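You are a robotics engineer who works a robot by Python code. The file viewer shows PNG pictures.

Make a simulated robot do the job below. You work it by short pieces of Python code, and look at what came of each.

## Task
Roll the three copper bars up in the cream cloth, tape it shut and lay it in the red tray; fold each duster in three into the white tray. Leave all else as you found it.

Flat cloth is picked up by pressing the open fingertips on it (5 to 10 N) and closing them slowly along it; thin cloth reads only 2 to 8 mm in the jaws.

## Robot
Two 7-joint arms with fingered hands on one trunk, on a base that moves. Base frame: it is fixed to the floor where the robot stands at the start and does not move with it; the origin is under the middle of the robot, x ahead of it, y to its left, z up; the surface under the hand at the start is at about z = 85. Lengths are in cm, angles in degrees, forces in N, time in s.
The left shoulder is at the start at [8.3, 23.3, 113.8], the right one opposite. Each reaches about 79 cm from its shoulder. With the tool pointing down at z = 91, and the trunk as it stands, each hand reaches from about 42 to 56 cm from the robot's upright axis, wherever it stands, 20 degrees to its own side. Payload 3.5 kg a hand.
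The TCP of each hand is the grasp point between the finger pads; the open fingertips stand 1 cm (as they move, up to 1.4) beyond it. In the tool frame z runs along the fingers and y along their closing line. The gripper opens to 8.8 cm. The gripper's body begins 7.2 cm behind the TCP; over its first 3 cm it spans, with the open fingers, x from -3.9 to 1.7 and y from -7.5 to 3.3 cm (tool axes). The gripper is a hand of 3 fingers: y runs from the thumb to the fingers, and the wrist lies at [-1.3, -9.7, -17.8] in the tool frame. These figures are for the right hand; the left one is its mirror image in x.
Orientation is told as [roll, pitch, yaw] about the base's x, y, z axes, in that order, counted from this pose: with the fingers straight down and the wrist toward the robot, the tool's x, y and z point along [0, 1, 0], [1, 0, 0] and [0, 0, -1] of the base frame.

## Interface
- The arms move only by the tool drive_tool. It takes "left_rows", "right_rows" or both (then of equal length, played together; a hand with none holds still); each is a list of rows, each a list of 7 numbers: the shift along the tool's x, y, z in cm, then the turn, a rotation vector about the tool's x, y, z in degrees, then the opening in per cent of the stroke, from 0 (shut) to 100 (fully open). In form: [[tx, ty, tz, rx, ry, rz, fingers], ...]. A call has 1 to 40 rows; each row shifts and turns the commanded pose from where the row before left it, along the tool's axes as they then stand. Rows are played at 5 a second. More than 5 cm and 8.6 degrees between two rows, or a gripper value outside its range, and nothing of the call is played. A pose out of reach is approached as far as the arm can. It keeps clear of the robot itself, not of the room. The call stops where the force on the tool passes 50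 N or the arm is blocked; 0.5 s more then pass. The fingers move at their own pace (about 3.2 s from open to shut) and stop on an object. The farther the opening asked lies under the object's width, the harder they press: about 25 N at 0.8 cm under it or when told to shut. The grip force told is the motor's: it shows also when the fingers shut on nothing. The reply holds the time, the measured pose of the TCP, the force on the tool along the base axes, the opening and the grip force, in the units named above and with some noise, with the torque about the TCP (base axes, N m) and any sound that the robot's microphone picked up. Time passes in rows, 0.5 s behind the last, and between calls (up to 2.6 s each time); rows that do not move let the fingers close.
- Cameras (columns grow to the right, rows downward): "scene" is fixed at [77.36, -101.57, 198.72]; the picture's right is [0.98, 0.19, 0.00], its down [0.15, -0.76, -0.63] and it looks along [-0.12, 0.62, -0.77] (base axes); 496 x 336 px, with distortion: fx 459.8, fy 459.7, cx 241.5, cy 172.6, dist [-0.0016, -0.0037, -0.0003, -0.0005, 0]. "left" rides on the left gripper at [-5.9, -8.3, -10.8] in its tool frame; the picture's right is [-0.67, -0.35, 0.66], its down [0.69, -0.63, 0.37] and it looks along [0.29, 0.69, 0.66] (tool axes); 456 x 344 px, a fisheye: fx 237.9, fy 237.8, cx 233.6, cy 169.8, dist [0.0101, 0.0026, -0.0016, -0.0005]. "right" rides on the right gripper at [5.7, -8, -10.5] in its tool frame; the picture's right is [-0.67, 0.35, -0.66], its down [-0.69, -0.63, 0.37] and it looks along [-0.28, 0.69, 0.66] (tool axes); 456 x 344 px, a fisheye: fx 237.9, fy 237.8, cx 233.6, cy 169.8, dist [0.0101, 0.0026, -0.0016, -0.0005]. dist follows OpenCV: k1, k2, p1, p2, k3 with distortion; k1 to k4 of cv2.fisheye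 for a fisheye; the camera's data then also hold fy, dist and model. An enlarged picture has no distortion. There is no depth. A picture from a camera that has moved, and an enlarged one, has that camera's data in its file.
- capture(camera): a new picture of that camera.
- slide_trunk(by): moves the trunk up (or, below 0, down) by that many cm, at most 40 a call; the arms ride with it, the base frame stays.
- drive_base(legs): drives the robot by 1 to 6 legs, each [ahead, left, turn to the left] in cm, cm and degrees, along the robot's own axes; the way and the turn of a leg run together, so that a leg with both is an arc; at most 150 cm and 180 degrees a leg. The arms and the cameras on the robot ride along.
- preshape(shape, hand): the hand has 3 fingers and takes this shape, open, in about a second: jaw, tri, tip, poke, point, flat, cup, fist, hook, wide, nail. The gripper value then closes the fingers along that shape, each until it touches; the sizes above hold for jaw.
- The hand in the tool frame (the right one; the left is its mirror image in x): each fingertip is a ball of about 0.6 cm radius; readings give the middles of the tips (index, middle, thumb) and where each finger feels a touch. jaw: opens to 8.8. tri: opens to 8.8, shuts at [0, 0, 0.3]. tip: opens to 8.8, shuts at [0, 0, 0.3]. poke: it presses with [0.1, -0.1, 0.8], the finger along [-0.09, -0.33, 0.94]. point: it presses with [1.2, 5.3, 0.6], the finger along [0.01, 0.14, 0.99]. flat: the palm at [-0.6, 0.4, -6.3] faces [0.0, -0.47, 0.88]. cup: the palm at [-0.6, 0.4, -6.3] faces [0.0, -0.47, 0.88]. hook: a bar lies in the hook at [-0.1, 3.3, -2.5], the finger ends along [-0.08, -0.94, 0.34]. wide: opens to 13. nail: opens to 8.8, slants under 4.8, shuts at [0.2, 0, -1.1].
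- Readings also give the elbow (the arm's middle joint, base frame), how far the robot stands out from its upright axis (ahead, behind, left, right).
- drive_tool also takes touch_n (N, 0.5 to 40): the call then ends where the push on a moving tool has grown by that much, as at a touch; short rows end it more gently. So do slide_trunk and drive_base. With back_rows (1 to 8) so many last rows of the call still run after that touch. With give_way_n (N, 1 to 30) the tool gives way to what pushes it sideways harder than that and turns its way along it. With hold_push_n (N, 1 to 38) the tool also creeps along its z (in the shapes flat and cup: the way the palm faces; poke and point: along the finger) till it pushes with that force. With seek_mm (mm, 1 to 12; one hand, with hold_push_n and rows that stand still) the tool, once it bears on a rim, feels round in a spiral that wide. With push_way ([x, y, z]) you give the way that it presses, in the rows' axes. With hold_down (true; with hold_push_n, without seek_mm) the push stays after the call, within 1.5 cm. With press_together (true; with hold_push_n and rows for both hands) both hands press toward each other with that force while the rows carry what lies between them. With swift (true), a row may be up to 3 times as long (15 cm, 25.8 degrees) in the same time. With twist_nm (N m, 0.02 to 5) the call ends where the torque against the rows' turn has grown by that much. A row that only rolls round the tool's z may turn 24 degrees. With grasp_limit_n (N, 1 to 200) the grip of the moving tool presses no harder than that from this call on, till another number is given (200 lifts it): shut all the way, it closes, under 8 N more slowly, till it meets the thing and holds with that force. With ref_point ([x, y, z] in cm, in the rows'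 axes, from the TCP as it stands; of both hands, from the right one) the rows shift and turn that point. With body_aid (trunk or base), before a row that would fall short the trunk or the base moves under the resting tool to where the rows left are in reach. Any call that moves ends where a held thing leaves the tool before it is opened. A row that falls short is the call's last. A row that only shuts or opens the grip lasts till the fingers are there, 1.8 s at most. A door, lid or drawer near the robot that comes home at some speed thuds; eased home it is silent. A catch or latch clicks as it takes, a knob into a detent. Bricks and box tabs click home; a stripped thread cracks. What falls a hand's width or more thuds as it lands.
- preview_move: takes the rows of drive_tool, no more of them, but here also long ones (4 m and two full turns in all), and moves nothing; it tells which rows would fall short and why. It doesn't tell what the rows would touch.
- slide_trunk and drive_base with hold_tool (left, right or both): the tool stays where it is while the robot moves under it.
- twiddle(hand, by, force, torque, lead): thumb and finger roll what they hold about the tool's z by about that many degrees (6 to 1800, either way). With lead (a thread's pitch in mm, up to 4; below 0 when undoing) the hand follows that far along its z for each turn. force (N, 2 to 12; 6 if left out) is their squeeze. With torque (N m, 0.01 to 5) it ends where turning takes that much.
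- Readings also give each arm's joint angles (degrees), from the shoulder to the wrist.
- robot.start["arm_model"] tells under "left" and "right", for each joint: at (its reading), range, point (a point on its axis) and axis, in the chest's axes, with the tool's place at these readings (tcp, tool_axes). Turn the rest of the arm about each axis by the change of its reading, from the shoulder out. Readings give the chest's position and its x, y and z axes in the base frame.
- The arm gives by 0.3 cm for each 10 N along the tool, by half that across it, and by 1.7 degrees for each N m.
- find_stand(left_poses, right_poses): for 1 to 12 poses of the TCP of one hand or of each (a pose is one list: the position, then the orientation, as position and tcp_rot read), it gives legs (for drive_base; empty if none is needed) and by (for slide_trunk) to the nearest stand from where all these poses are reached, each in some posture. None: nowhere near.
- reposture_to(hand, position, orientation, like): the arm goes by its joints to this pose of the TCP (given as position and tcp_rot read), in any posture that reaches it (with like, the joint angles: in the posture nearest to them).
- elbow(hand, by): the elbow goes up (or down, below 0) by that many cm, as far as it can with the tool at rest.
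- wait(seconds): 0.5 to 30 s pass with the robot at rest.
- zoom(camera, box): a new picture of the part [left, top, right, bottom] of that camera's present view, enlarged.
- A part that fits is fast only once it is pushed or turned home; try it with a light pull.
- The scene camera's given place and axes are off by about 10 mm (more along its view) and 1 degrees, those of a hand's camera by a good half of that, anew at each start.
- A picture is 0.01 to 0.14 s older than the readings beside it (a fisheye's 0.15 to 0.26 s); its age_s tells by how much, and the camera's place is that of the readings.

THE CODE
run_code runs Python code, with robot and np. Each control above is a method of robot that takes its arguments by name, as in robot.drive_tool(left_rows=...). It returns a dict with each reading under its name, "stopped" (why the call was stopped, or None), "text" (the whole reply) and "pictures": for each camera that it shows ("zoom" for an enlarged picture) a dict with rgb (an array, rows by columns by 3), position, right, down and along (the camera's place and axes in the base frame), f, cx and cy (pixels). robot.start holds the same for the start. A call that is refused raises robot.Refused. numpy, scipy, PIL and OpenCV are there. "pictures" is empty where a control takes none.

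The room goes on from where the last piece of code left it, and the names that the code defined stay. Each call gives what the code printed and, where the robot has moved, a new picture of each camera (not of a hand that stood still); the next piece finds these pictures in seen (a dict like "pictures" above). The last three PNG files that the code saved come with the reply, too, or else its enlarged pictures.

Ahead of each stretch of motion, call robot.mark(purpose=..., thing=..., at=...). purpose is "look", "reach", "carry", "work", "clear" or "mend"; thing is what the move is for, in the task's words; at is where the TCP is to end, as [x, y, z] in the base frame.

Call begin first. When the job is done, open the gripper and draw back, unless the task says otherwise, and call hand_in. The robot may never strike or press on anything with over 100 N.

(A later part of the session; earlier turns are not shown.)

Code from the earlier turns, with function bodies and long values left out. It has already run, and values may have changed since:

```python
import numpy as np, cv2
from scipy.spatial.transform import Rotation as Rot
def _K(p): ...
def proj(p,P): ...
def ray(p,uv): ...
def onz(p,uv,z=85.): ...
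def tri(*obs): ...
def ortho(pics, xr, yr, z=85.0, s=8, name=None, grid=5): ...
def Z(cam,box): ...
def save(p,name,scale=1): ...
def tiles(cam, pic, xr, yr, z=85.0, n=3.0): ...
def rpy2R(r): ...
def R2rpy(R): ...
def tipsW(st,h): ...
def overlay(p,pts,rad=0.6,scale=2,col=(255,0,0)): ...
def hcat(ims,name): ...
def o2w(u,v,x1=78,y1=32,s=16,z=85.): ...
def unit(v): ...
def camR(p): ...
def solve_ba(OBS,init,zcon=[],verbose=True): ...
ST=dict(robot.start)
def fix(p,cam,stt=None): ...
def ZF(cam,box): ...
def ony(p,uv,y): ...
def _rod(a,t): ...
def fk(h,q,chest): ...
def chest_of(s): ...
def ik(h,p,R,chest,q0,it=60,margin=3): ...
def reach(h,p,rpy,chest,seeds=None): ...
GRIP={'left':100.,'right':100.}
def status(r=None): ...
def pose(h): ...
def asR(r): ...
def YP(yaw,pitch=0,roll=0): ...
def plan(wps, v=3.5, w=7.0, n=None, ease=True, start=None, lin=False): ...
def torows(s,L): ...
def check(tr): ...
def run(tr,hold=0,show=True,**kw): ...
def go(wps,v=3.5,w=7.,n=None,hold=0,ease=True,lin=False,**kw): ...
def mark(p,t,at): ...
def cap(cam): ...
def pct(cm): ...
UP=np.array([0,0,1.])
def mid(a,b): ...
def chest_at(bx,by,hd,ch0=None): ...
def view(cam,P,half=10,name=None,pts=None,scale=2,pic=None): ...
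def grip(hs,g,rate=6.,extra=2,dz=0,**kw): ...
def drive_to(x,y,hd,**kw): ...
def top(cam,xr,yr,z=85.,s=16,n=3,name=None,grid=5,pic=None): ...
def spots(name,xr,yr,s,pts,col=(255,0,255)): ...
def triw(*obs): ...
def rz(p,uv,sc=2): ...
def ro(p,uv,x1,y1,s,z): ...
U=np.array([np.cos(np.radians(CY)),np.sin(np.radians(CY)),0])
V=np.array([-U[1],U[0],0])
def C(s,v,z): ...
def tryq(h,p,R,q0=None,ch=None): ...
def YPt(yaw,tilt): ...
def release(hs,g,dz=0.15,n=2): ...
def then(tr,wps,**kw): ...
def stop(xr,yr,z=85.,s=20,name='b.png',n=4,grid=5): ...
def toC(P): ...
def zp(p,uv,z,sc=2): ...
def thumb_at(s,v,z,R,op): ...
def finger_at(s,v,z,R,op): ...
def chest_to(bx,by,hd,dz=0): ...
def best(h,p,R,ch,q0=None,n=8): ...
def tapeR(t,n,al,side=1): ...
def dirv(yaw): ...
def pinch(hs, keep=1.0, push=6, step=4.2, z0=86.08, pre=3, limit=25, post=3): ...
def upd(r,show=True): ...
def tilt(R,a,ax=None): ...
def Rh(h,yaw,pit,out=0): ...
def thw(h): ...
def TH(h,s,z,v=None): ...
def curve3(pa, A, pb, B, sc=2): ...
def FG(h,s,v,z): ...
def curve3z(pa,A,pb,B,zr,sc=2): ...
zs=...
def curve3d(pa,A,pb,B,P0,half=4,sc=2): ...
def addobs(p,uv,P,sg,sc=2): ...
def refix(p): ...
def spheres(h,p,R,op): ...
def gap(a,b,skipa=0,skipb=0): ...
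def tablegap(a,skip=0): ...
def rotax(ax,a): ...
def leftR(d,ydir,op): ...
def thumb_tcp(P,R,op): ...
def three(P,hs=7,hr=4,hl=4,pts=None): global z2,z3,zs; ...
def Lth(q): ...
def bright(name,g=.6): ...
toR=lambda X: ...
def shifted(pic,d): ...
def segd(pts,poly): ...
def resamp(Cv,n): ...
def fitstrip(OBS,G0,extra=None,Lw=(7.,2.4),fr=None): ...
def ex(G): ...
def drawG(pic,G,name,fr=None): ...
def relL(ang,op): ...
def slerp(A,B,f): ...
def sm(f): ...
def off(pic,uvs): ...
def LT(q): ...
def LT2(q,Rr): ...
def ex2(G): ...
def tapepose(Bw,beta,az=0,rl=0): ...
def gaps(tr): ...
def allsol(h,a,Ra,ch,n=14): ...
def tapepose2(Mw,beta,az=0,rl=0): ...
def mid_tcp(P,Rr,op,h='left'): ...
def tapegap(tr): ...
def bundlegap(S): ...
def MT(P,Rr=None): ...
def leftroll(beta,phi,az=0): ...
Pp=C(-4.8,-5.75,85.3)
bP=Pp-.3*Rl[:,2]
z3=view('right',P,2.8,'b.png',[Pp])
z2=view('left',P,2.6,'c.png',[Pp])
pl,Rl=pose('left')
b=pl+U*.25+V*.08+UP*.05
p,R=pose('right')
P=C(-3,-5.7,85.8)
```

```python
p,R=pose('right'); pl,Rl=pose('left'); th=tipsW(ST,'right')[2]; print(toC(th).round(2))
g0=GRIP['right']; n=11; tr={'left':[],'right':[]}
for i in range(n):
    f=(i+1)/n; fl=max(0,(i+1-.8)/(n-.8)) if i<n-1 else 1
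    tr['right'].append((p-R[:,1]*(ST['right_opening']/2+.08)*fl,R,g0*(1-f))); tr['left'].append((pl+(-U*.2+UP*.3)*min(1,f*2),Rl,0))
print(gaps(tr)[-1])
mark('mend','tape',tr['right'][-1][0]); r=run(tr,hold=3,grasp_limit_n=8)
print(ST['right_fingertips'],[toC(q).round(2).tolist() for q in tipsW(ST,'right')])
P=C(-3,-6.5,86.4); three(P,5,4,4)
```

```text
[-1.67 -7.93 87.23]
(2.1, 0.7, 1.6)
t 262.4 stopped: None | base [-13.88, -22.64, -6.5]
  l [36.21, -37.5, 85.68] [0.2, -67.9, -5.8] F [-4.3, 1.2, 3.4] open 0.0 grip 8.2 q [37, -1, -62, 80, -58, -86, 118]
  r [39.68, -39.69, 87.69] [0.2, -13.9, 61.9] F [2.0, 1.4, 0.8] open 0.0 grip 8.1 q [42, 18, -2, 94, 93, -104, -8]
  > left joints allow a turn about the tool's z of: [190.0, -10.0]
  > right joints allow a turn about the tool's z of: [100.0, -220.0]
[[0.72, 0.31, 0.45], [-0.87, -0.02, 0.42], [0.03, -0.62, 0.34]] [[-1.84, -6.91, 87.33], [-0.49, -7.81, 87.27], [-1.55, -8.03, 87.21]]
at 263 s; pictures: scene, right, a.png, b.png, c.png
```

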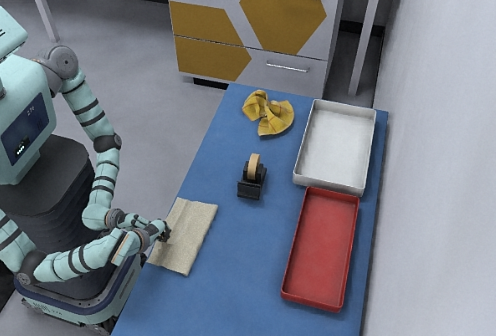

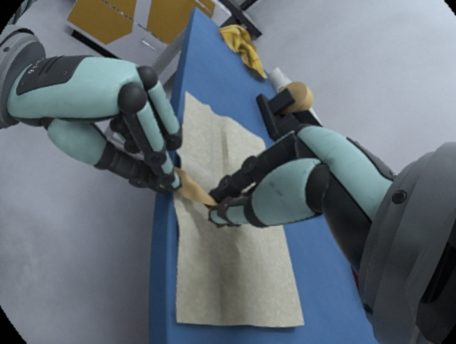

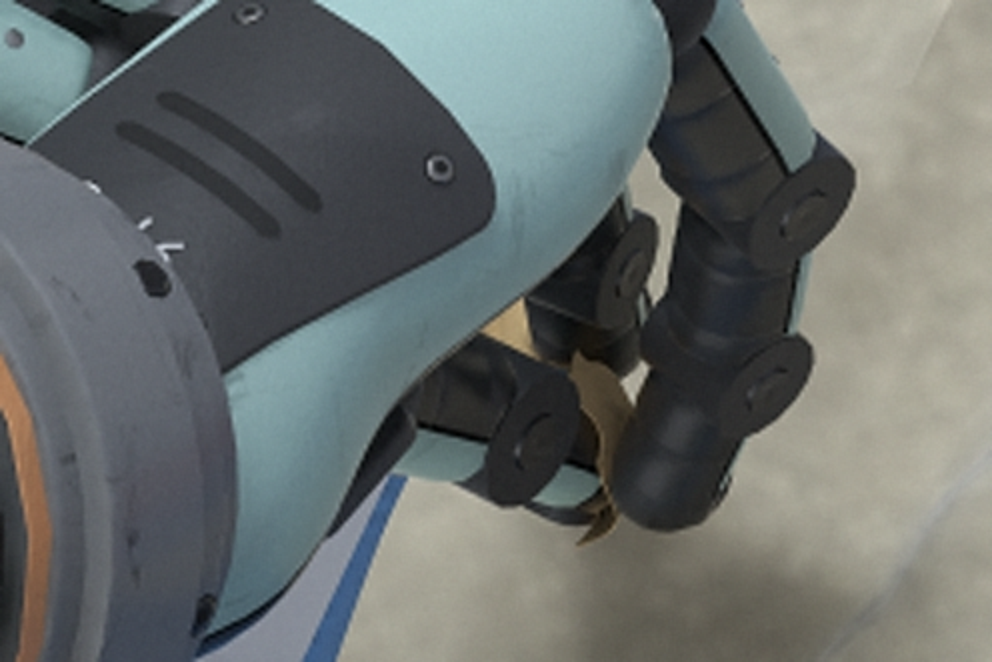

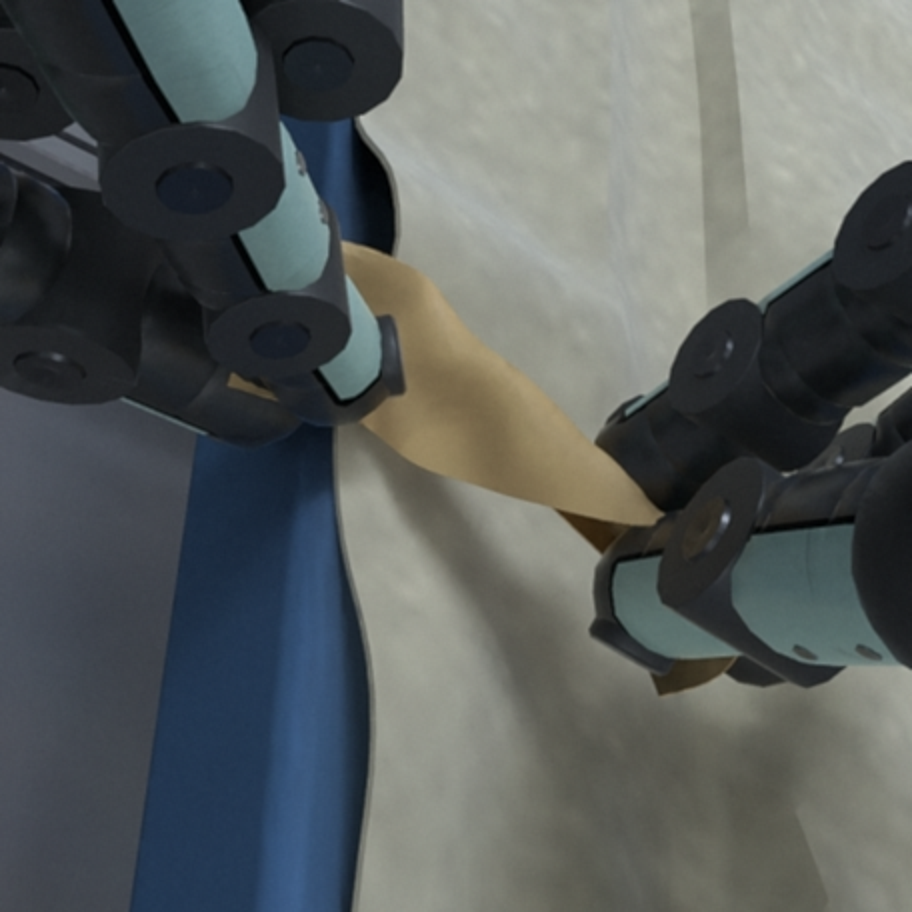

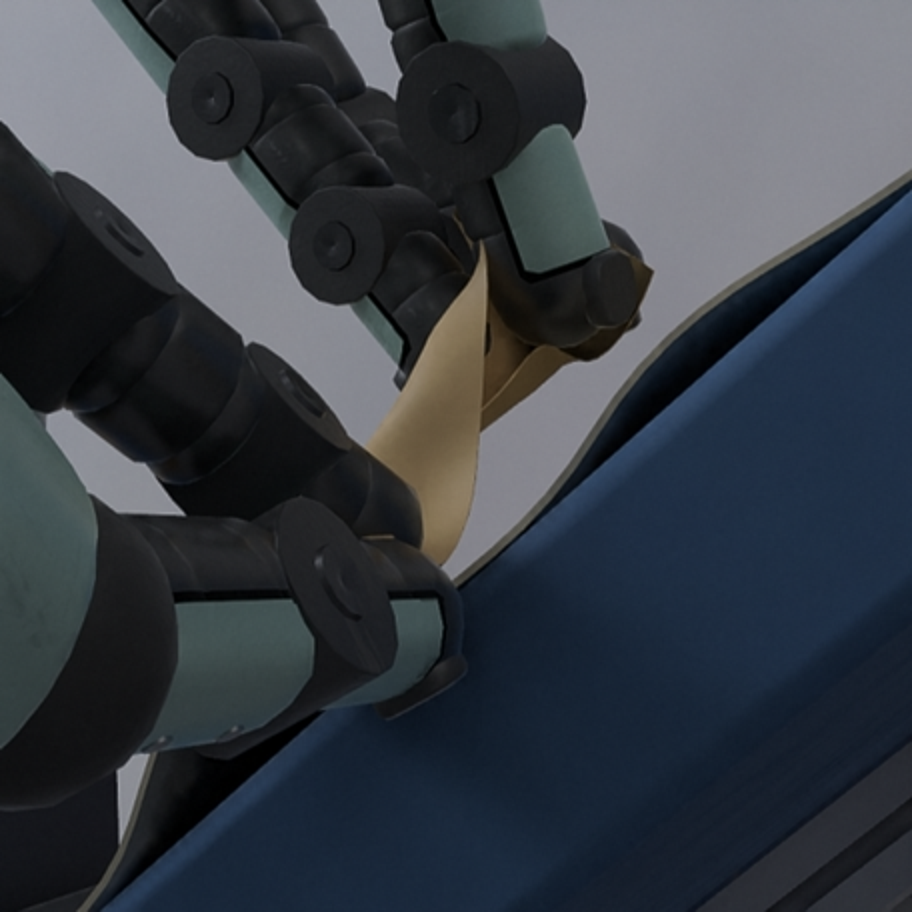

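```python
p,R=pose('right'); pl,Rl=pose('left'); ch=chest_of(ST)
CPR=np.array([.3,-.15,.4]); CPL=np.array([0,-.2,.28])
A0=p+R@CPR; B0=pl+Rl@CPL; t0=unit(A0-B0); L0=np.linalg.norm(A0-B0); print(toC(A0).round(2),toC(B0).round(2),L0,(R.T@-t0).round(2))
def tdir(az,be): return Rot.from_euler('z',az,degrees=True).apply(U)*np.cos(np.radians(be))+UP*np.sin(np.radians(be))
def Rtarget(az,be,piv,over=0):
    t=tdir(az,be); n=-unit(UP-t*(t@UP)); n=Rot.from_rotvec(t*np.radians(over)).apply(n); e=np.array([np.cos(np.radians(piv)),0,np.sin(np.radians(piv))]); ny=np.array([0,-1.,0])
    return np.array([-t,n,np.cross(-t,n)]).T@np.array([e,ny,np.cross(e,ny)])
for az,be,piv in [(-10,55,26),(-10,55,45),(-15,45,45),(-20,50,55),(0,60,45)]:
    Rt=Rtarget(az,be,piv); Bn=B0+UP*1.5; a=Bn+tdir(az,be)*4.8-Rt@CPR; q=np.array(ST['right_joint angles']); es=[]
    for f in np.linspace(.1,1,10): q,e=ik('right',p+(a-p)*f,slerp(R,Rt,f),ch,q); es.append(e)
    print(az,be,piv,np.round(R2rpy(Rt)),Rt[:,2].round(2),'turn',round(np.degrees(Rot.from_matrix(Rt@R.T).magnitude())),q.round(),round(max(es),2),gap(spheres('right',a,Rt,0),spheres('left',pl+UP*1.5,Rl,0)),tablegap(spheres('right',a,Rt,0)))
```

```text
[-1.62 -7.49 87.27] [-4.81 -5.72 85.39] 4.100155896107797 [ 0.88 -0.01  0.47]
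-10 55 26 [-64. -35. 164.] [ 0.    0.93 -0.36] turn 92 [  90.   18.    1.    5.  161. -161. -101.] 9.43 (np.float64(1.2), (np.int64(5), np.int64(6))) (np.float64(-1.2), 16)
-10 55 45 [-45. -35. 164.] [-0.2   0.79 -0.58] turn 92 [  93.   12.  -12.    5.  161. -161.  -93.] 25.08 (np.float64(1.5), (np.int64(5), np.int64(6))) (np.float64(2.2), 16)
-15 45 45 [-45. -45. 159.] [-0.22  0.84 -0.5 ] turn 86 [  95.   13.   -6.    5.  161. -161.  -90.] 30.16 (np.float64(2.0), (np.int64(4), np.int64(5))) (np.float64(0.0), 16)
-20 50 55 [-35. -40. 154.] [-0.23  0.75 -0.63] turn 84 [ 103.   12.  -16.    5.  161. -161.  -96.] 19.08 (np.float64(1.9), (np.int64(5), np.int64(6))) (np.float64(2.7), 16)
0 60 45 [-45. -30. 174.] [-0.28  0.74 -0.61] turn 102 [  97.    7.  -24.    5.  161. -161. -108.] 29.16 (np.float64(1.3), (np.int64(5), np.int64(6))) (np.float64(3.2), 16)
at 263 s; pictures: none, as the robot has not moved
```

```python
for com in (-25,-40,-55):
  for az,be,piv in [(-10,55,45),(-15,45,50),(-20,50,55)]:
    Rc=Rot.from_euler('z',com,degrees=True).as_matrix(); Rt=Rc@Rtarget(az,be,piv); Rlt=Rc@Rl; Bn=B0+UP*1.8-U*.3; a=Bn+Rc@tdir(az,be)*4.8-Rt@CPR; b=Bn-Rlt@CPL
    q=np.array(ST['right_joint angles']); q2=np.array(ST['left_joint angles']); es=[]; e2=[]
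    for f in np.linspace(.1,1,10):
        q,e=ik('right',p+(a-p)*f,slerp(R,Rt,f),ch,q); es.append(e); q2,e=ik('left',pl+(b-pl)*f,slerp(Rl,Rlt,f),ch,q2); e2.append(e)
    print(com,az,be,piv,np.round(R2rpy(Rt)),q.round(),round(max(es),2),q2.round(),round(max(e2),2),gap(spheres('right',a,Rt,0),spheres('left',b,Rlt,0))[0],tablegap(spheres('right',a,Rt,0))[0],tablegap(spheres('left',b,Rlt,0))[0])
```

```text
-25 -10 55 45 [-45. -35. 139.] [  55.   20.    1.   56.  159. -139.  -63.] 0.0 [ 44.  18. -68.  95. -55. -64. 119.] 0.0 1.5 2.5 1.8
-25 -15 45 50 [-40. -45. 134.] [  57.   17.   11.   47.  161. -149.  -51.] 0.02 [ 44.  18. -68.  95. -55. -64. 119.] 0.0 2.1 1.1 1.8
-25 -20 50 55 [-35. -40. 129.] [  54.   21.    2.   57.  156. -136.  -56.] 0.0 [ 44.  18. -68.  95. -55. -64. 119.] 0.0 1.9 3.0 1.8
-40 -10 55 45 [-45. -35. 124.] [  43.   17.    9.   76.  140. -121.  -64.] 0.0 [ 50.  27. -73.  95. -63. -51. 133.] 0.0 1.5 3.5 1.7
-40 -15 45 50 [-40. -45. 119.] [  43.   16.   11.   71.  143. -121.  -60.] 0.0 [ 50.  27. -73.  95. -63. -51. 133.] 0.0 2.1 2.9 1.7
-40 -20 50 55 [-35. -40. 114.] [  42.   17.   10.   77.  138. -118.  -56.] 0.0 [ 50.  27. -73.  95. -63. -51. 133.] 0.0 1.9 4.8 1.7
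-55 -10 55 45 [-45. -35. 109.] [  34.   12.   13.   93.  123. -107.  -63.] 0.0 [ 58.  33. -79.  91. -81. -43. 159.] 0.01 1.5 5.5 1.7
-55 -15 45 50 [-40. -45. 104.] [  33.   11.   15.   89.  127. -105.  -61.] 0.0 [ 58.  33. -79.  91. -81. -43. 159.] 0.01 2.1 4.8 1.7
-55 -20 50 55 [-35. -40.  99.] [  32.   12.   13.   94.  121. -104.  -55.] 0.0 [ 58.  33. -79.  91. -81. -43. 159.] 0.01 1.9 5.2 1.7
at 263 s; pictures: none, as the robot has not moved
```

```python
com=-32; Rc=Rot.from_euler('z',com,degrees=True).as_matrix(); Rt=Rc@Rtarget(-12,52,48); Rlt=Rc@Rl; t1=Rc@tdir(-12,52); Bn=B0+UP*1.8-U*.3
N=13; tr={'left':[],'right':[]}
for i in range(1,N+1):
    f=.5*sm(i/N)+.5*i/N; Bi=B0+(Bn-B0)*min(1,f*1.5); ti=unit(t0+(t1-t0)*min(1,f*1.2)); Ra=slerp(R,Rt,f); Rb=slerp(Rl,Rlt,f)
    tr['left'].append((Bi-Rb@CPL,Rb,0)); tr['right'].append((Bi+ti*(L0+(4.6-L0)*f)-Ra@CPR,Ra,0))
print(gaps(tr)); t=check(tr)
if 'every row' in t:
    mark('mend','tape',tr['right'][-1][0]); r=run(tr,hold=1)
    p,R=pose('right'); pl,Rl=pose('left'); A1=p+R@CPR; B1=pl+Rl@CPL; print(np.linalg.norm(A1-B1)); P=(A1+B1)/2; three(P,5,4,4)
```

```text
[(2.1, 0.7, 1.9), (2.1, 0.7, 2.2), (2.0, 0.8, 2.5), (1.9, 0.9, 2.9), (1.8, 1.1, 3.3), (1.7, 1.3, 3.8), (1.7, 1.5, 4.2), (1.6, 1.7, 4.6), (1.5, 1.8, 4.9), (1.4, 1.8, 4.7), (1.5, 1.8, 3.7), (1.5, 1.8, 2.9), (1.6, 1.8, 2.3)]
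preview(13 rows): every row is in reach
left fingertips at the last pose, as now bent (base frame): [[36.2, -37.7, 87.7], [32.7, -33.9, 89.2], [36.0, -37.4, 86.8]]
right fingertips at the last pose, as now bent (base frame): [[37.5, -39.3, 91.0], [38.9, -39.4, 91.5], [38.3, -39.7, 90.7]]
t 265.7 stopped: None | base [-13.88, -22.64, -6.5]
  l [35.95, -37.38, 87.63] [0.3, -67.9, -38.1] F [-0.3, -0.3, 3.9] open 0.0 grip 8.0 q [46, 23, -70, 97, -57, -58, 123]
  r [38.02, -39.69, 91.25] [-42.3, -38.3, 130.5] F [2.7, 5.4, -2.8] open 0.0 grip 7.7 q [49, 19, 5, 65, 151, -130, -61]
  > left joints allow a turn about the tool's z of: [140.0, -60.0]
  > right joints allow a turn about the tool's z of: [190.0, -150.0]
4.382207922605793
at 266 s; pictures: scene, right, left, a.png, b.png, c.png
```

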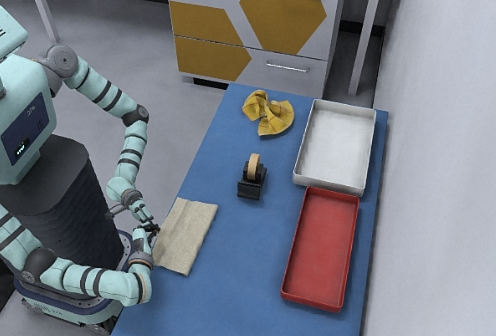

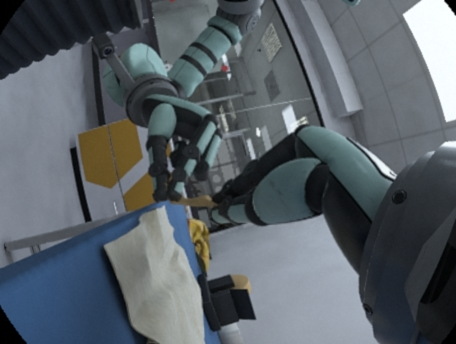

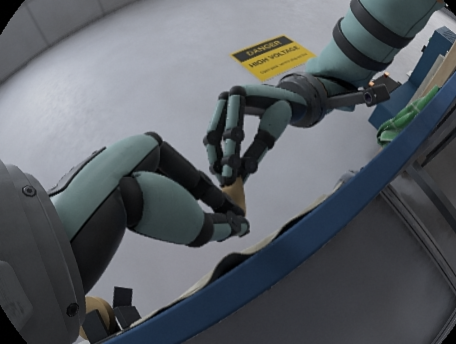

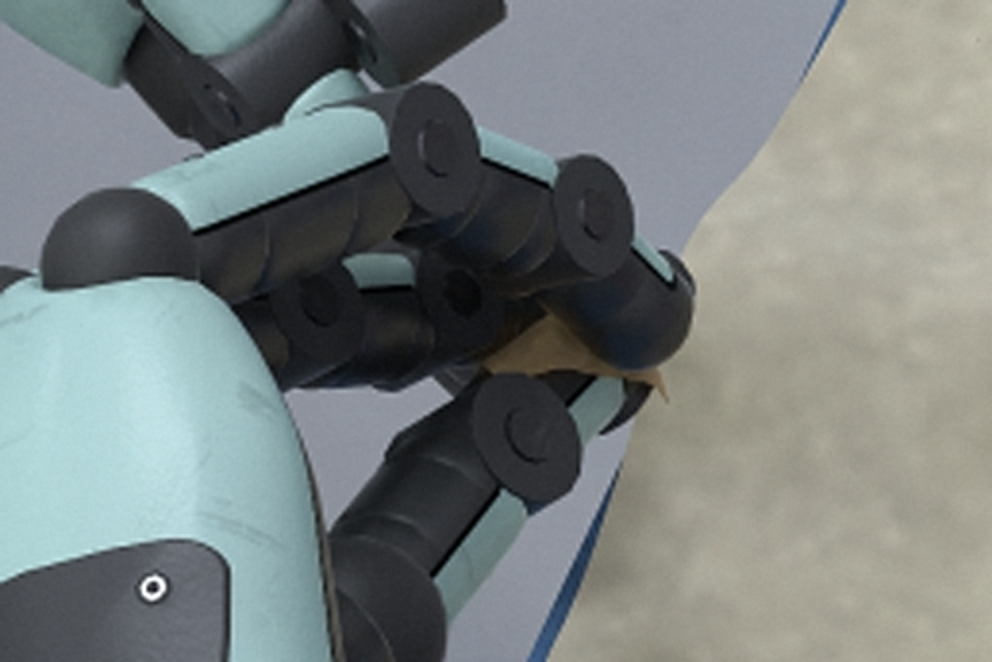

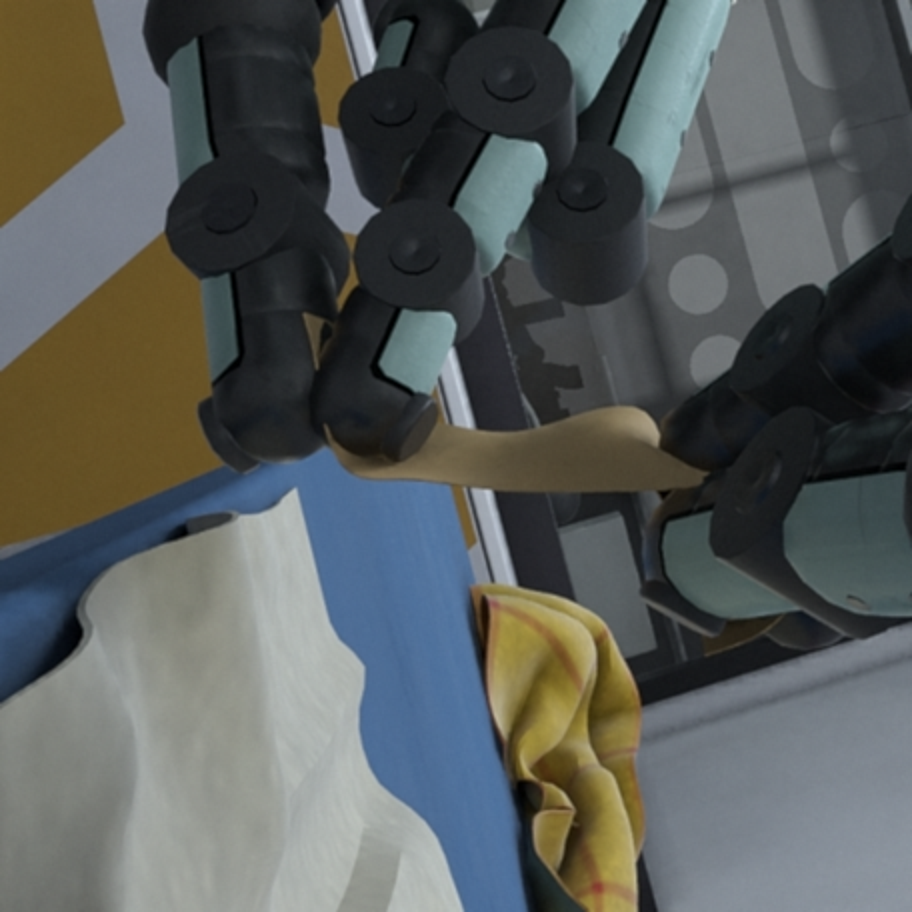

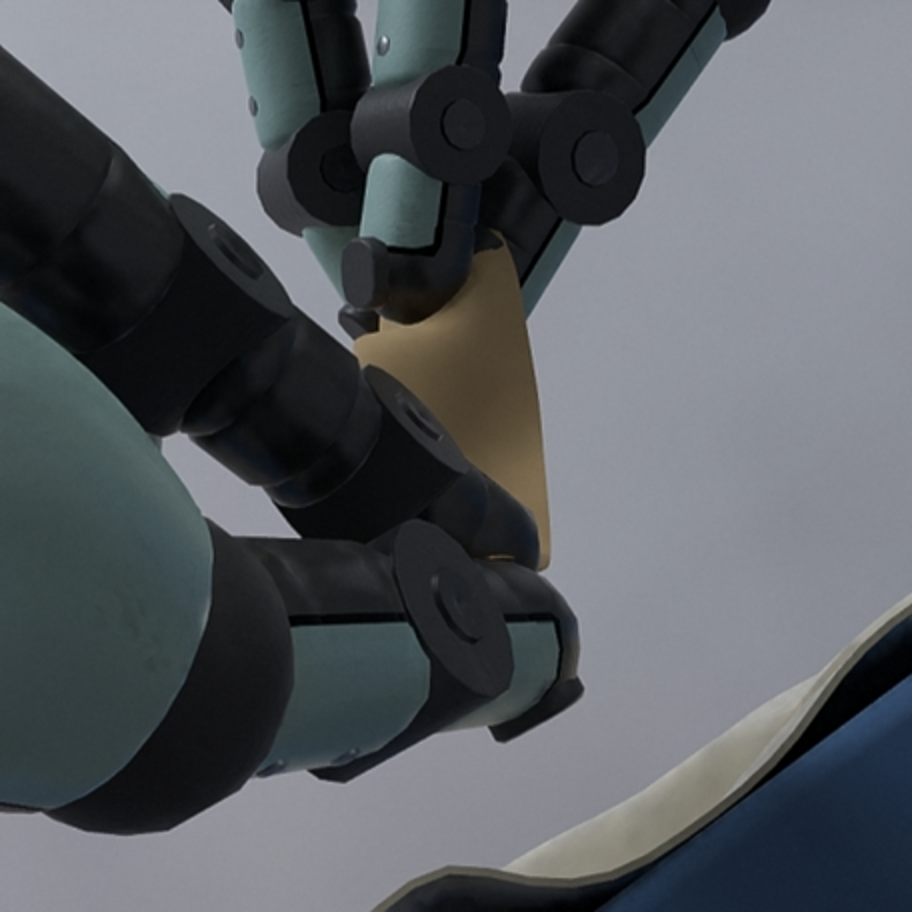

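```python
print(toC(A1).round(2),toC(B1).round(2),toC(z2['position']).round(1),toC(z3['position']).round(1))
A=[(515,265),(527,330),(538,400),(545,480),(550,560)]
B=[(328,428),(345,468),(400,480),(480,488),(560,492),(660,490),(705,480)]
for uv,Xs in zip(A,curve3d(z2,A,z3,B,P)): print('near',uv,[toC(X).round(2).tolist() for X in Xs])
A=[(380,335),(356,342),(360,365)]
B=[(440,422),(490,432),(550,424),(600,408),(640,407),(660,435)]
for uv,Xs in zip(A,curve3d(z2,A,z3,B,P)): print('far',uv,[toC(X).round(2).tolist() for X in Xs])
zb=view('right',P,2.6,'b.png'); bright('b.png',.55); zc=view('left',P,2.4,'c.png'); bright('c.png',.55)
```

```text
[-3.08 -7.56 90.77] [-5.11 -5.73 87.34] [-20.6  -3.9  83.8] [ -4.1 -23.6  89.3]
near (515, 265) [[-3.26, -8.32, 90.56]]
near (527, 330) [[-3.39, -7.97, 89.86]]
near (538, 400) [[-3.58, -7.59, 89.14]]
near (545, 480) [[-3.85, -7.12, 88.37]]
near (550, 560) [[-4.17, -6.66, 87.65]]
far (380, 335) [[-4.0, -6.65, 90.42], [-3.71, -6.7, 90.54]]
far (356, 342) [[-4.0, -6.42, 90.5]]
far (360, 365) [[-4.06, -6.32, 90.26]]
at 266 s; pictures: b.png, c.png
```

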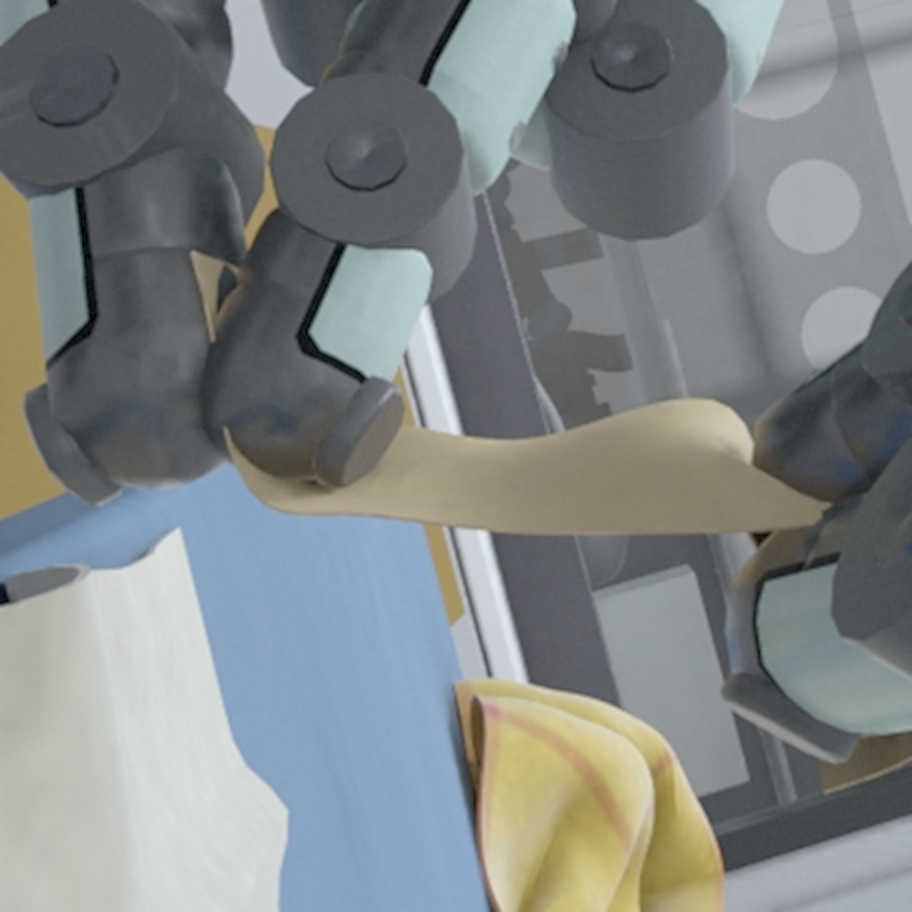

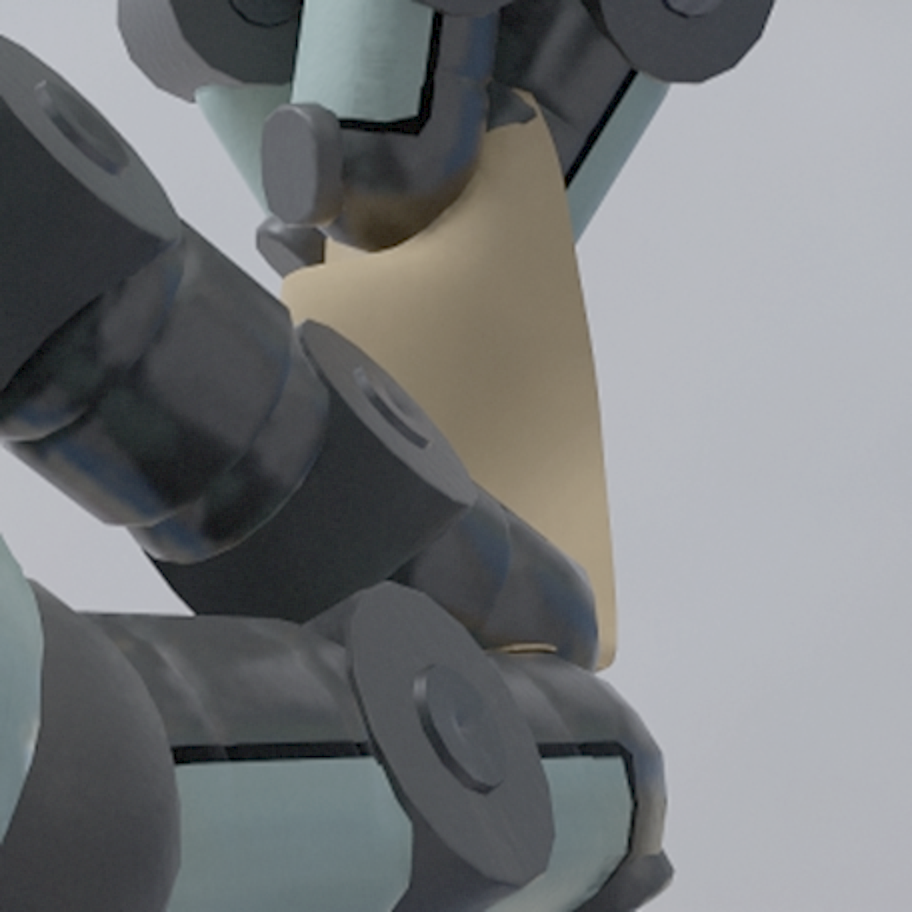

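```python
p,R=pose('right'); pl,Rl=pose('left'); ch=chest_of(ST); A1=p+R@CPR; B1=pl+Rl@CPL
for az,be,pit in [(-25,15,-80),(-25,22,-85),(-30,25,-88),(-20,10,-80),(-35,20,-85)]:
  for rz_ in (0,-15):
    Rb=YPt(0,pit); Rb=Rot.from_euler('z',az+5,degrees=True).as_matrix()@Rb; Ra=R@Rot.from_euler('z',rz_,degrees=True).as_matrix(); An=A1+U*.8+UP*.3
    b=An-4.3*tdir(az,be)-Rb@CPL; a=An-Ra@CPR
    print(az,be,pit,rz_,Ra[:,1].round(2),toC(b).round(1),best('left',b,Rb,ch)[:2],best('right',a,Ra,ch)[1],gap(spheres('left',b,Rb,0),spheres('right',a,Ra,0))[0],gap(spheres('left',b,Rb,0),spheres('right',a-Ra[:,1]*.5,Ra,2))[0],tablegap(spheres('right',a,Ra,0))[0])
```

```text
-25 15 -80 0 [-0.51  0.6   0.62] [-6.3 -5.7 90.2] (array([ 41.,  13., -68.,  90., -69., -72., 128.]), np.float64(0.02)) 0.0 2.0 1.9 2.4
-25 15 -80 -15 [-0.71  0.53  0.46] [-6.3 -5.7 90.2] (array([ 41.,  13., -68.,  90., -69., -72., 128.]), np.float64(0.02)) 0.0 1.7 1.5 2.9
-25 22 -85 0 [-0.51  0.6   0.62] [-6.1 -5.8 89.7] (array([ 41.,  11., -68.,  84., -76., -75., 137.]), np.float64(0.0)) 0.0 2.3 2.1 2.4
-25 22 -85 -15 [-0.71  0.53  0.46] [-6.1 -5.8 89.7] (array([ 41.,  11., -68.,  84., -76., -75., 137.]), np.float64(0.0)) 0.0 1.9 1.7 2.9
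-30 25 -88 0 [-0.51  0.6   0.62] [-5.9 -5.5 89.5] (array([ 42.,  14., -69.,  82., -81., -74., 145.]), np.float64(0.02)) 0.0 2.3 2.1 2.4
-30 25 -88 -15 [-0.71  0.53  0.46] [-5.9 -5.5 89.5] (array([ 42.,  14., -69.,  82., -81., -74., 145.]), np.float64(0.02)) 0.0 2.1 1.9 2.9
-20 10 -80 0 [-0.51  0.6   0.62] [-6.5 -6.  90.6] (array([ 40.,  10., -67.,  89., -67., -77., 125.]), np.float64(0.0)) 0.0 1.9 1.8 2.4
-20 10 -80 -15 [-0.71  0.53  0.46] [-6.5 -6.  90.6] (array([ 40.,  10., -67.,  89., -67., -77., 125.]), np.float64(0.0)) 0.0 1.5 1.3 2.9
-35 20 -85 0 [-0.51  0.6   0.62] [-5.8 -5.1 89.8] (array([ 44.,  18., -70.,  87., -79., -69., 145.]), np.float64(0.01)) 0.0 2.3 2.0 2.4
-35 20 -85 -15 [-0.71  0.53  0.46] [-5.8 -5.1 89.8] (array([ 44.,  18., -70.,  87., -79., -69., 145.]), np.float64(0.01)) 0.0 2.0 1.8 2.9
at 266 s; pictures: none, as the robot has not moved
```

```python
az,be,pit=-25,15,-82
Rb1=Rot.from_euler('z',az+5,degrees=True).as_matrix()@YPt(0,pit); Ra1=R@Rot.from_euler('z',-12,degrees=True).as_matrix(); An=A1+U*.8+UP*.3; t0=unit(A1-B1); t1=tdir(az,be); L0=np.linalg.norm(A1-B1)
N=7; tr={'left':[],'right':[]}
for i in range(1,N+1):
    f=.5*sm(i/N)+.5*i/N; Ai=A1+(An-A1)*f; ti=unit(t0+(t1-t0)*f); Ra=slerp(R,Ra1,f); Rb=slerp(Rl,Rb1,f)
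    tr['left'].append((Ai-ti*(L0+(4.3-L0)*min(1,2*f))-Rb@CPL,Rb,0)); tr['right'].append((Ai-Ra@CPR,Ra,0))
mark('mend','tape',tr['left'][-1][0]); r=run(tr,hold=1)
p,R=pose('right'); pl,Rl=pose('left'); print(np.linalg.norm(p+R@CPR-pl-Rl@CPL))
r=run({'right':[(p,R,g) for g in (5,9,13,17,21,25,25)]})
P=pl+Rl[:,2]*2.8; three(P,5,4.3,4.3)
```

```text
t 267.8 stopped: None | base [-13.88, -22.64, -6.5]
  l [34.92, -37.33, 90.07] [0.5, -82.1, -26.3] F [-0.4, 0.9, 2.5] open 0.0 grip 8.0 q [41, 13, -68, 89, -72, -74, 131]
  r [38.73, -39.86, 91.58] [-47.8, -29.7, 140.7] F [1.9, 3.9, -0.7] open 0.0 grip 7.7 q [54, 21, 2, 59, 156, -139, -66]
  > left joints allow a turn about the tool's z of: [160.0, -50.0]
  > right joints allow a turn about the tool's z of: [200.0, -140.0]
4.403565493234053
t 270.3 stopped: None | base [-13.88, -22.64, -6.5]
  l [34.91, -37.31, 90.06] [0.5, -82.1, -26.3] F [-1.7, 0.8, 2.6] open 0.0 grip 7.7 q [41, 13, -68, 89, -72, -74, 131]
  r [38.74, -39.86, 91.59] [-47.8, -29.7, 140.7] F [2.5, 2.4, -0.6] open 2.46 grip 0.0 q [54, 21, 2, 59, 156, -139, -66]
  > right joints allow a turn about the tool's z of: [200.0, -140.0]
at 270 s; pictures: scene, right, left, a.png, b.png, c.png
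```

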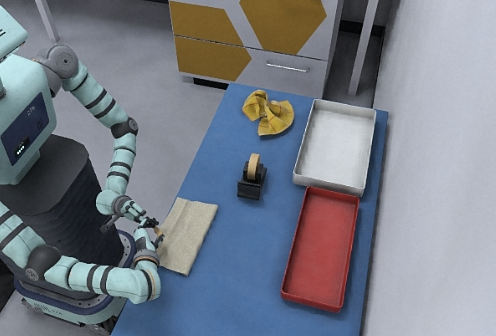

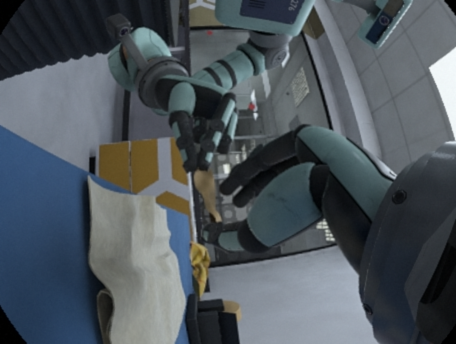

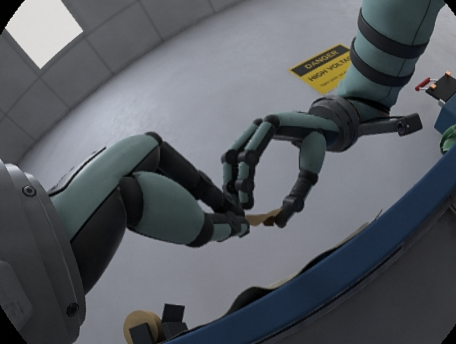

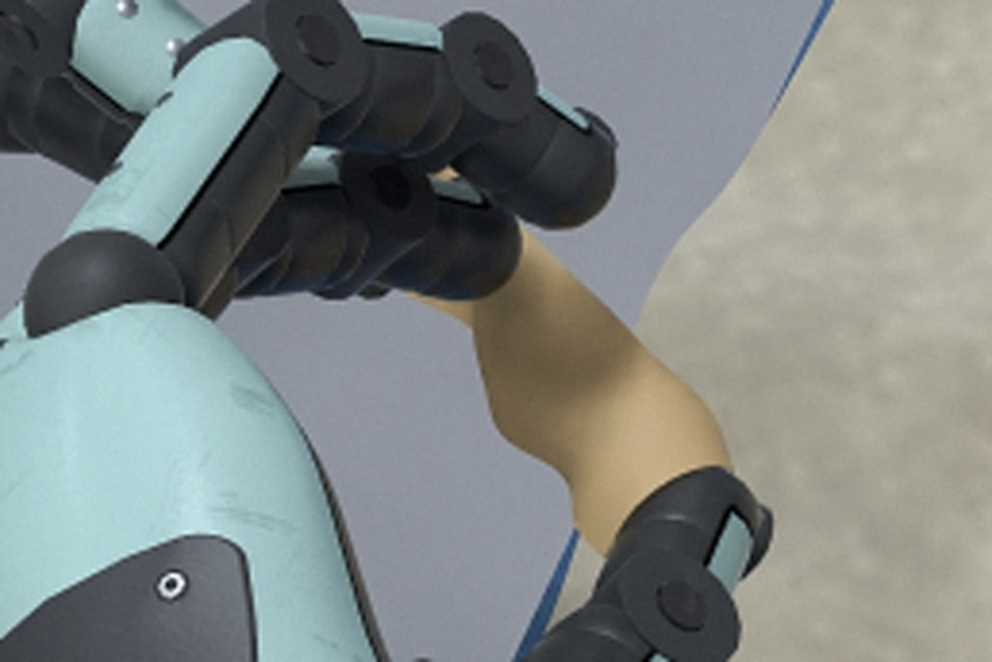

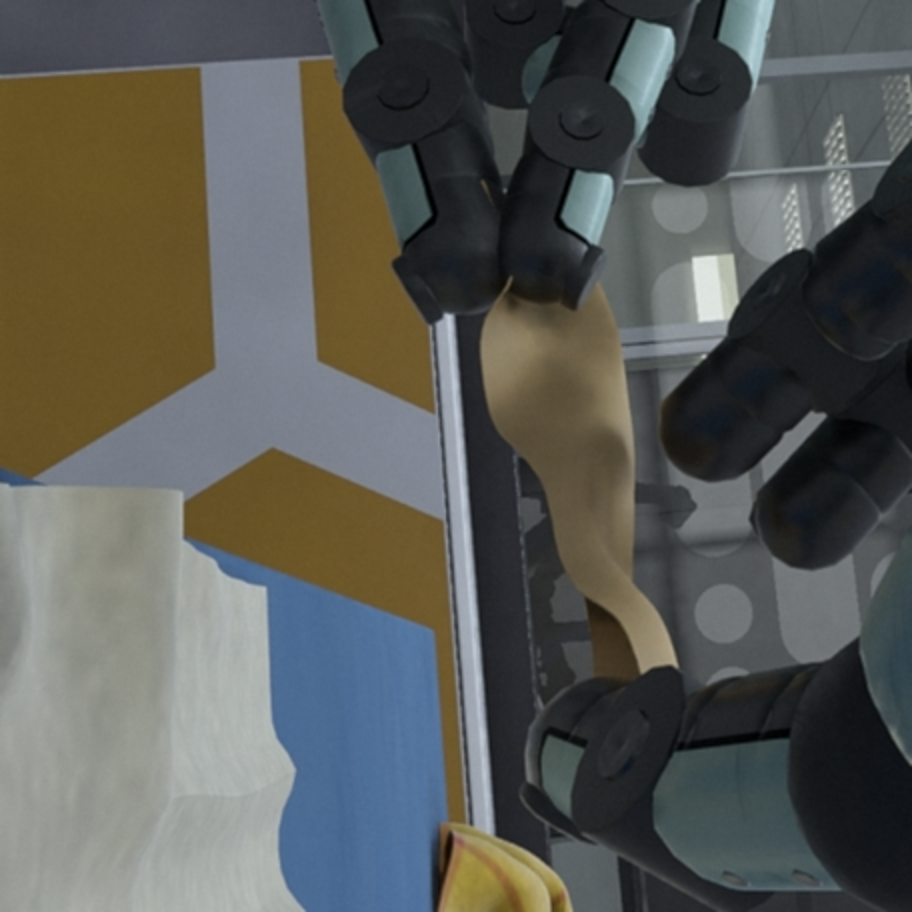

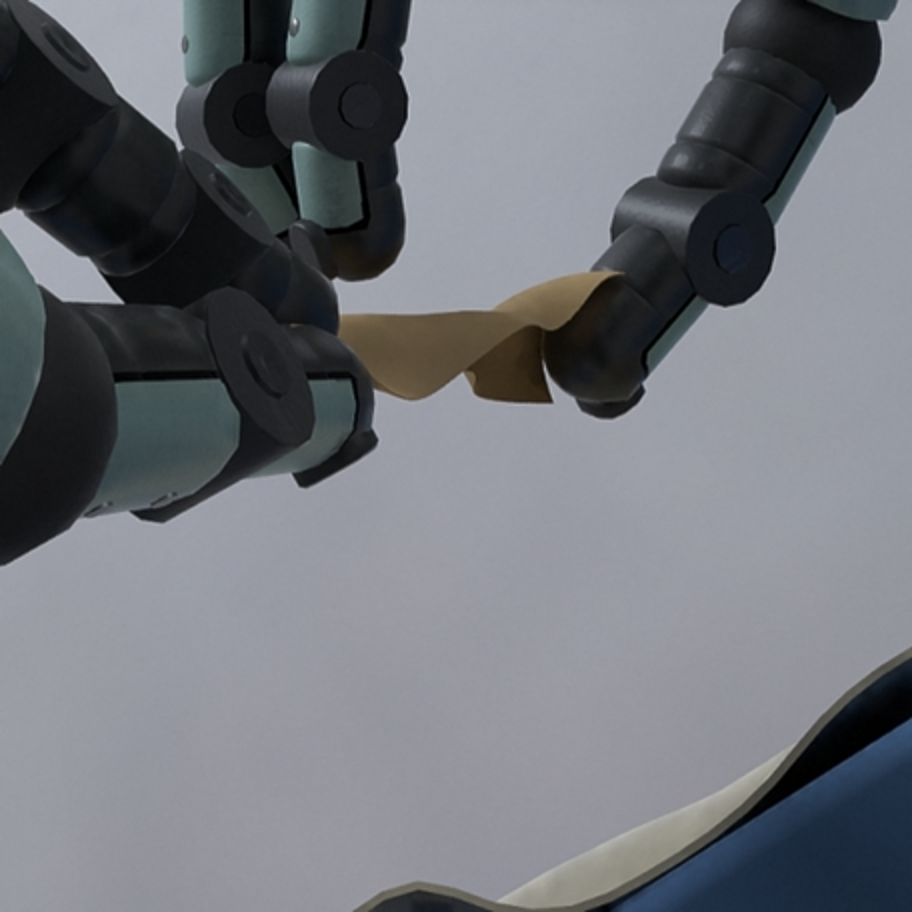

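```python
p,R=pose('right'); pl,Rl=pose('left'); toL=lambda X:(np.array(X)-pl)@Rl
print('right tips',[toC(q).round(2).tolist() for q in tipsW(ST,'right')],'B',toC(pl+Rl@CPL).round(2))
A=[(375,385),(410,400),(465,372),(520,327),(550,330),(590,298),(622,276)]
B=[(505,290),(483,340),(488,410),(525,460),(550,520),(580,590),(620,620),(640,670),(660,720)]
for uv,Xs in zip(A,curve3d(z2,A,z3,B,P)): print('near',uv,[(toC(X).round(2).tolist(),toL(X).round(2).tolist()) for X in Xs])
A=[(525,228),(580,275),(640,335),(700,400),(730,460)]
B=[(600,285),(622,350),(633,450),(633,560),(630,590)]; B2=[(580,590),(590,620),(595,680)]
for uv,Xs,X2 in zip(A,curve3d(zs,A,z3,B,P),curve3d(zs,A,z3,B2,P)): print('far',uv,[toC(X).round(2).tolist() for X in Xs],[toC(X).round(2).tolist() for X in X2])
A=[(470,330),(490,410),(510,440),(560,472),(578,530),(605,555)]
B=[(505,290),(483,340),(488,410),(525,460),(550,520),(580,590),(620,620),(640,670),(660,720)]
for uv,Xs in zip(A,curve3d(zs,A,z3,B,P)): print('near s',uv,[toC(X).round(2).tolist() for X in Xs])
ch=chest_of(ST)
for yaw,pit,rol in [(135,-8,-10),(145,-8,-10),(155,-8,-10),(145,-5,-20),(145,0,0),(160,0,0)]:
    Ra=YP(yaw,pit,rol); a=thumb_tcp(C(.6,-5.9,86.),Ra,2.4); b=C(-6.4,-5.6,85.6); Rb=YPt(-8,-80); print((rol,pit,yaw),best('right',a,Ra,ch),gap(spheres('right',a,Ra,2.4),spheres('left',b,Rb,0)),[toC(c).round(1).tolist() for c in spheres('right',a,Ra,2.4)[0][[4,8]]])
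```

```text
right tips [[-3.75, -6.94, 91.94], [-2.76, -6.38, 92.87], [-0.79, -8.64, 90.47]] B [-6.07 -5.75 89.82]
near (375, 385) [([-4.96, -6.35, 89.76], [-0.17, -0.09, 1.53])]
near (410, 400) [([-4.35, -6.52, 89.69], [-0.14, -0.07, 2.16]), ([-3.52, -6.46, 90.05], [0.21, 0.38, 2.87]), ([-1.95, -6.35, 90.71], [0.85, 1.24, 4.2]), ([-1.18, -6.3, 91.04], [1.17, 1.66, 4.85])]
near (465, 372) [([-4.16, -7.13, 89.71], [-0.64, -0.0, 2.55]), ([-3.51, -7.11, 89.98], [-0.4, 0.35, 3.1]), ([-3.32, -7.11, 90.06], [-0.33, 0.45, 3.27]), ([-3.27, -7.11, 90.08], [-0.31, 0.48, 3.32]), ([-1.96, -7.06, 90.63], [0.18, 1.19, 4.44]), ([-0.83, -7.03, 91.1], [0.6, 1.81, 5.42])]
near (520, 327) [([-4.3, -7.85, 89.73], [-1.36, 0.04, 2.65]), ([-3.37, -7.86, 90.13], [-1.05, 0.55, 3.47]), ([-1.77, -7.88, 90.81], [-0.52, 1.43, 4.88])]
near (550, 330) [([-3.82, -8.09, 89.73], [-1.43, 0.11, 3.19]), ([-3.72, -8.1, 89.77], [-1.39, 0.17, 3.28]), ([-2.38, -8.13, 90.32], [-0.97, 0.88, 4.46]), ([-2.01, -8.14, 90.48], [-0.85, 1.08, 4.78]), ([-0.8, -8.18, 90.98], [-0.46, 1.74, 5.85])]
near (590, 298) [([-3.93, -8.61, 89.74], [-1.95, 0.13, 3.26]), ([-3.21, -8.66, 90.04], [-1.75, 0.52, 3.9]), ([-1.86, -8.74, 90.6], [-1.35, 1.26, 5.11]), ([-1.02, -8.79, 90.95], [-1.11, 1.71, 5.86])]
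near (622, 276) [([-3.93, -9.01, 89.75], [-2.33, 0.16, 3.39]), ([-3.17, -9.08, 90.07], [-2.12, 0.58, 4.08]), ([-1.79, -9.19, 90.64], [-1.76, 1.33, 5.32]), ([-1.32, -9.23, 90.84], [-1.63, 1.58, 5.74])]
far (525, 228) [[-3.54, -6.11, 91.15]] []
far (580, 275) [[-2.8, -6.42, 91.07]] []
far (640, 335) [[-1.99, -6.81, 90.92]] [[-2.17, -6.58, 90.47]]
far (700, 400) [] [[-1.25, -7.13, 90.52]]
far (730, 460) [] []
near s (470, 330) [[-4.17, -6.61, 89.69]]
near s (490, 410) [[-3.46, -7.58, 89.98]]
near s (510, 440) [[-3.06, -7.92, 90.12]]
near s (560, 472) [[-2.33, -8.23, 90.33]]
near s (578, 530) [[-1.73, -9.0, 90.72]]
near s (605, 555) [[-1.31, -9.25, 90.84]]
(-10, -8, 135) (array([  72.,   17.,  -18.,   41.,  135., -144.,  -57.]), np.float64(0.0), array([ 19., -51., 101.])) (np.float64(1.9), (np.int64(5), np.int64(8))) [[-2.4, -4.0, 86.4], [-1.5, -3.0, 86.6]]
(-10, -8, 145) (array([  79.,   15.,  -21.,   28.,  141., -153.,  -63.]), np.float64(0.0), array([ 21., -49., 104.])) (np.float64(1.4), (np.int64(6), np.int64(9))) [[-2.7, -4.6, 86.4], [-2.0, -3.4, 86.6]]
(-10, -8, 155) (array([  87.,   11.,  -34.,   11.,  148., -155.,  -78.]), np.float64(0.38), array([ 22., -46., 108.])) (np.float64(1.2), (np.int64(6), np.int64(9))) [[-2.9, -5.2, 86.4], [-2.4, -3.9, 86.6]]
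(-20, -5, 145) (array([  68.,   17.,  -14.,   48.,  137., -148.,  -64.]), np.float64(0.01), array([ 18., -52., 100.])) (np.float64(0.8), (np.int64(6), np.int64(9))) [[-2.7, -4.6, 86.1], [-2.0, -3.4, 86.6]]
(0, 0, 145) (array([  81.,   13.,  -28.,   30.,  136., -153.,  -57.]), np.float64(0.01), array([ 21., -48., 105.])) (np.float64(1.2), (np.int64(6), np.int64(9))) [[-2.7, -4.6, 86.0], [-2.1, -3.4, 86.0]]
(0, 0, 160) (array([  88.,    9.,  -37.,   14.,  140., -157.,  -75.]), np.float64(0.02), array([ 22., -44., 108.])) (np.float64(0.6), (np.int64(6), np.int64(9))) [[-3.0, -5.5, 86.0], [-2.6, -4.2, 86.0]]
at 270 s; pictures: none, as the robot has not moved
```

```python
p,R=pose('right'); pl,Rl=pose('left'); THR=np.array(ST['right_fingertips'][2]); B1=pl+Rl@CPL; T1=p+R@THR
Bn=C(-6.2,-5.0,85.4); Rt=YP(105,-16,-12); N=11; tr={'left':[],'right':[]}
for i in range(1,N+1):
    f=.5*sm(i/N)+.5*i/N; Rc=Rot.from_euler('z',17*f,degrees=True).as_matrix(); Bi=B1+(Bn-B1)*np.array([f,f,f**1.4]); Rb=Rc@Rl; Ra=slerp(R,Rt,f)
    tr['left'].append((Bi-Rb@CPL,Rb,0)); tr['right'].append((Bi+Rc@(T1-B1)*(1-.015*f)-Ra@THR,Ra,GRIP['right']))
print(gaps(tr)); print([toC(c).round(1).tolist() for c in spheres('right',*tr['right'][-1][:2],2.4)[0][[0,4,8]]]); t=check(tr)
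if 'every row' in t and min(g[0] for g in gaps(tr))>1:
    mark('carry','tape',tr['left'][-1][0]); r=run(tr,hold=1)
    P=C(-3.3,-5.2,85.6); three(P,5.5,4.3,4.3)
```

```text
[(1.4, 4.4, 3.2), (1.5, 4.2, 3.6), (1.6, 4.0, 4.1), (1.6, 3.6, 4.0), (1.8, 3.3, 3.5), (2.0, 2.9, 3.0), (2.2, 2.5, 2.4), (2.4, 2.2, 1.8), (2.6, 2.0, 1.3), (2.8, 1.9, 0.8), (3.0, 1.9, 0.4)]
[[-0.4, -6.0, 86.0], [-2.1, -2.9, 86.9], [-0.8, -2.5, 87.2]]
preview(11 rows): every row is in reach
left fingertips at the last pose, as now bent (base frame): [[35.2, -36.8, 85.9], [30.1, -35.2, 86.1], [35.1, -36.7, 85.0]]
right fingertips at the last pose, as now bent (base frame): [[39.4, -35.0, 86.8], [40.8, -34.7, 87.1], [40.8, -38.4, 86.0]]
t 273.0 stopped: None | base [-13.88, -22.64, -6.5]
  l [34.86, -36.64, 85.58] [0.8, -82.2, -9.7] F [-2.4, 1.3, 4.2] open 0.0 grip 7.6 q [35, 0, -65, 72, -75, -89, 134]
  r [40.27, -36.58, 86.8] [-12.2, -16.0, 105.2] F [1.1, 1.4, 0.9] open 2.34 grip 0.1 q [54, 17, -5, 70, 118, -121, -42]
  > left joints allow a turn about the tool's z of: [220.0, -20.0]
  > right joints allow a turn about the tool's z of: [120.0, -180.0]
at 273 s; pictures: scene, right, left, a.png, b.png, c.png
```

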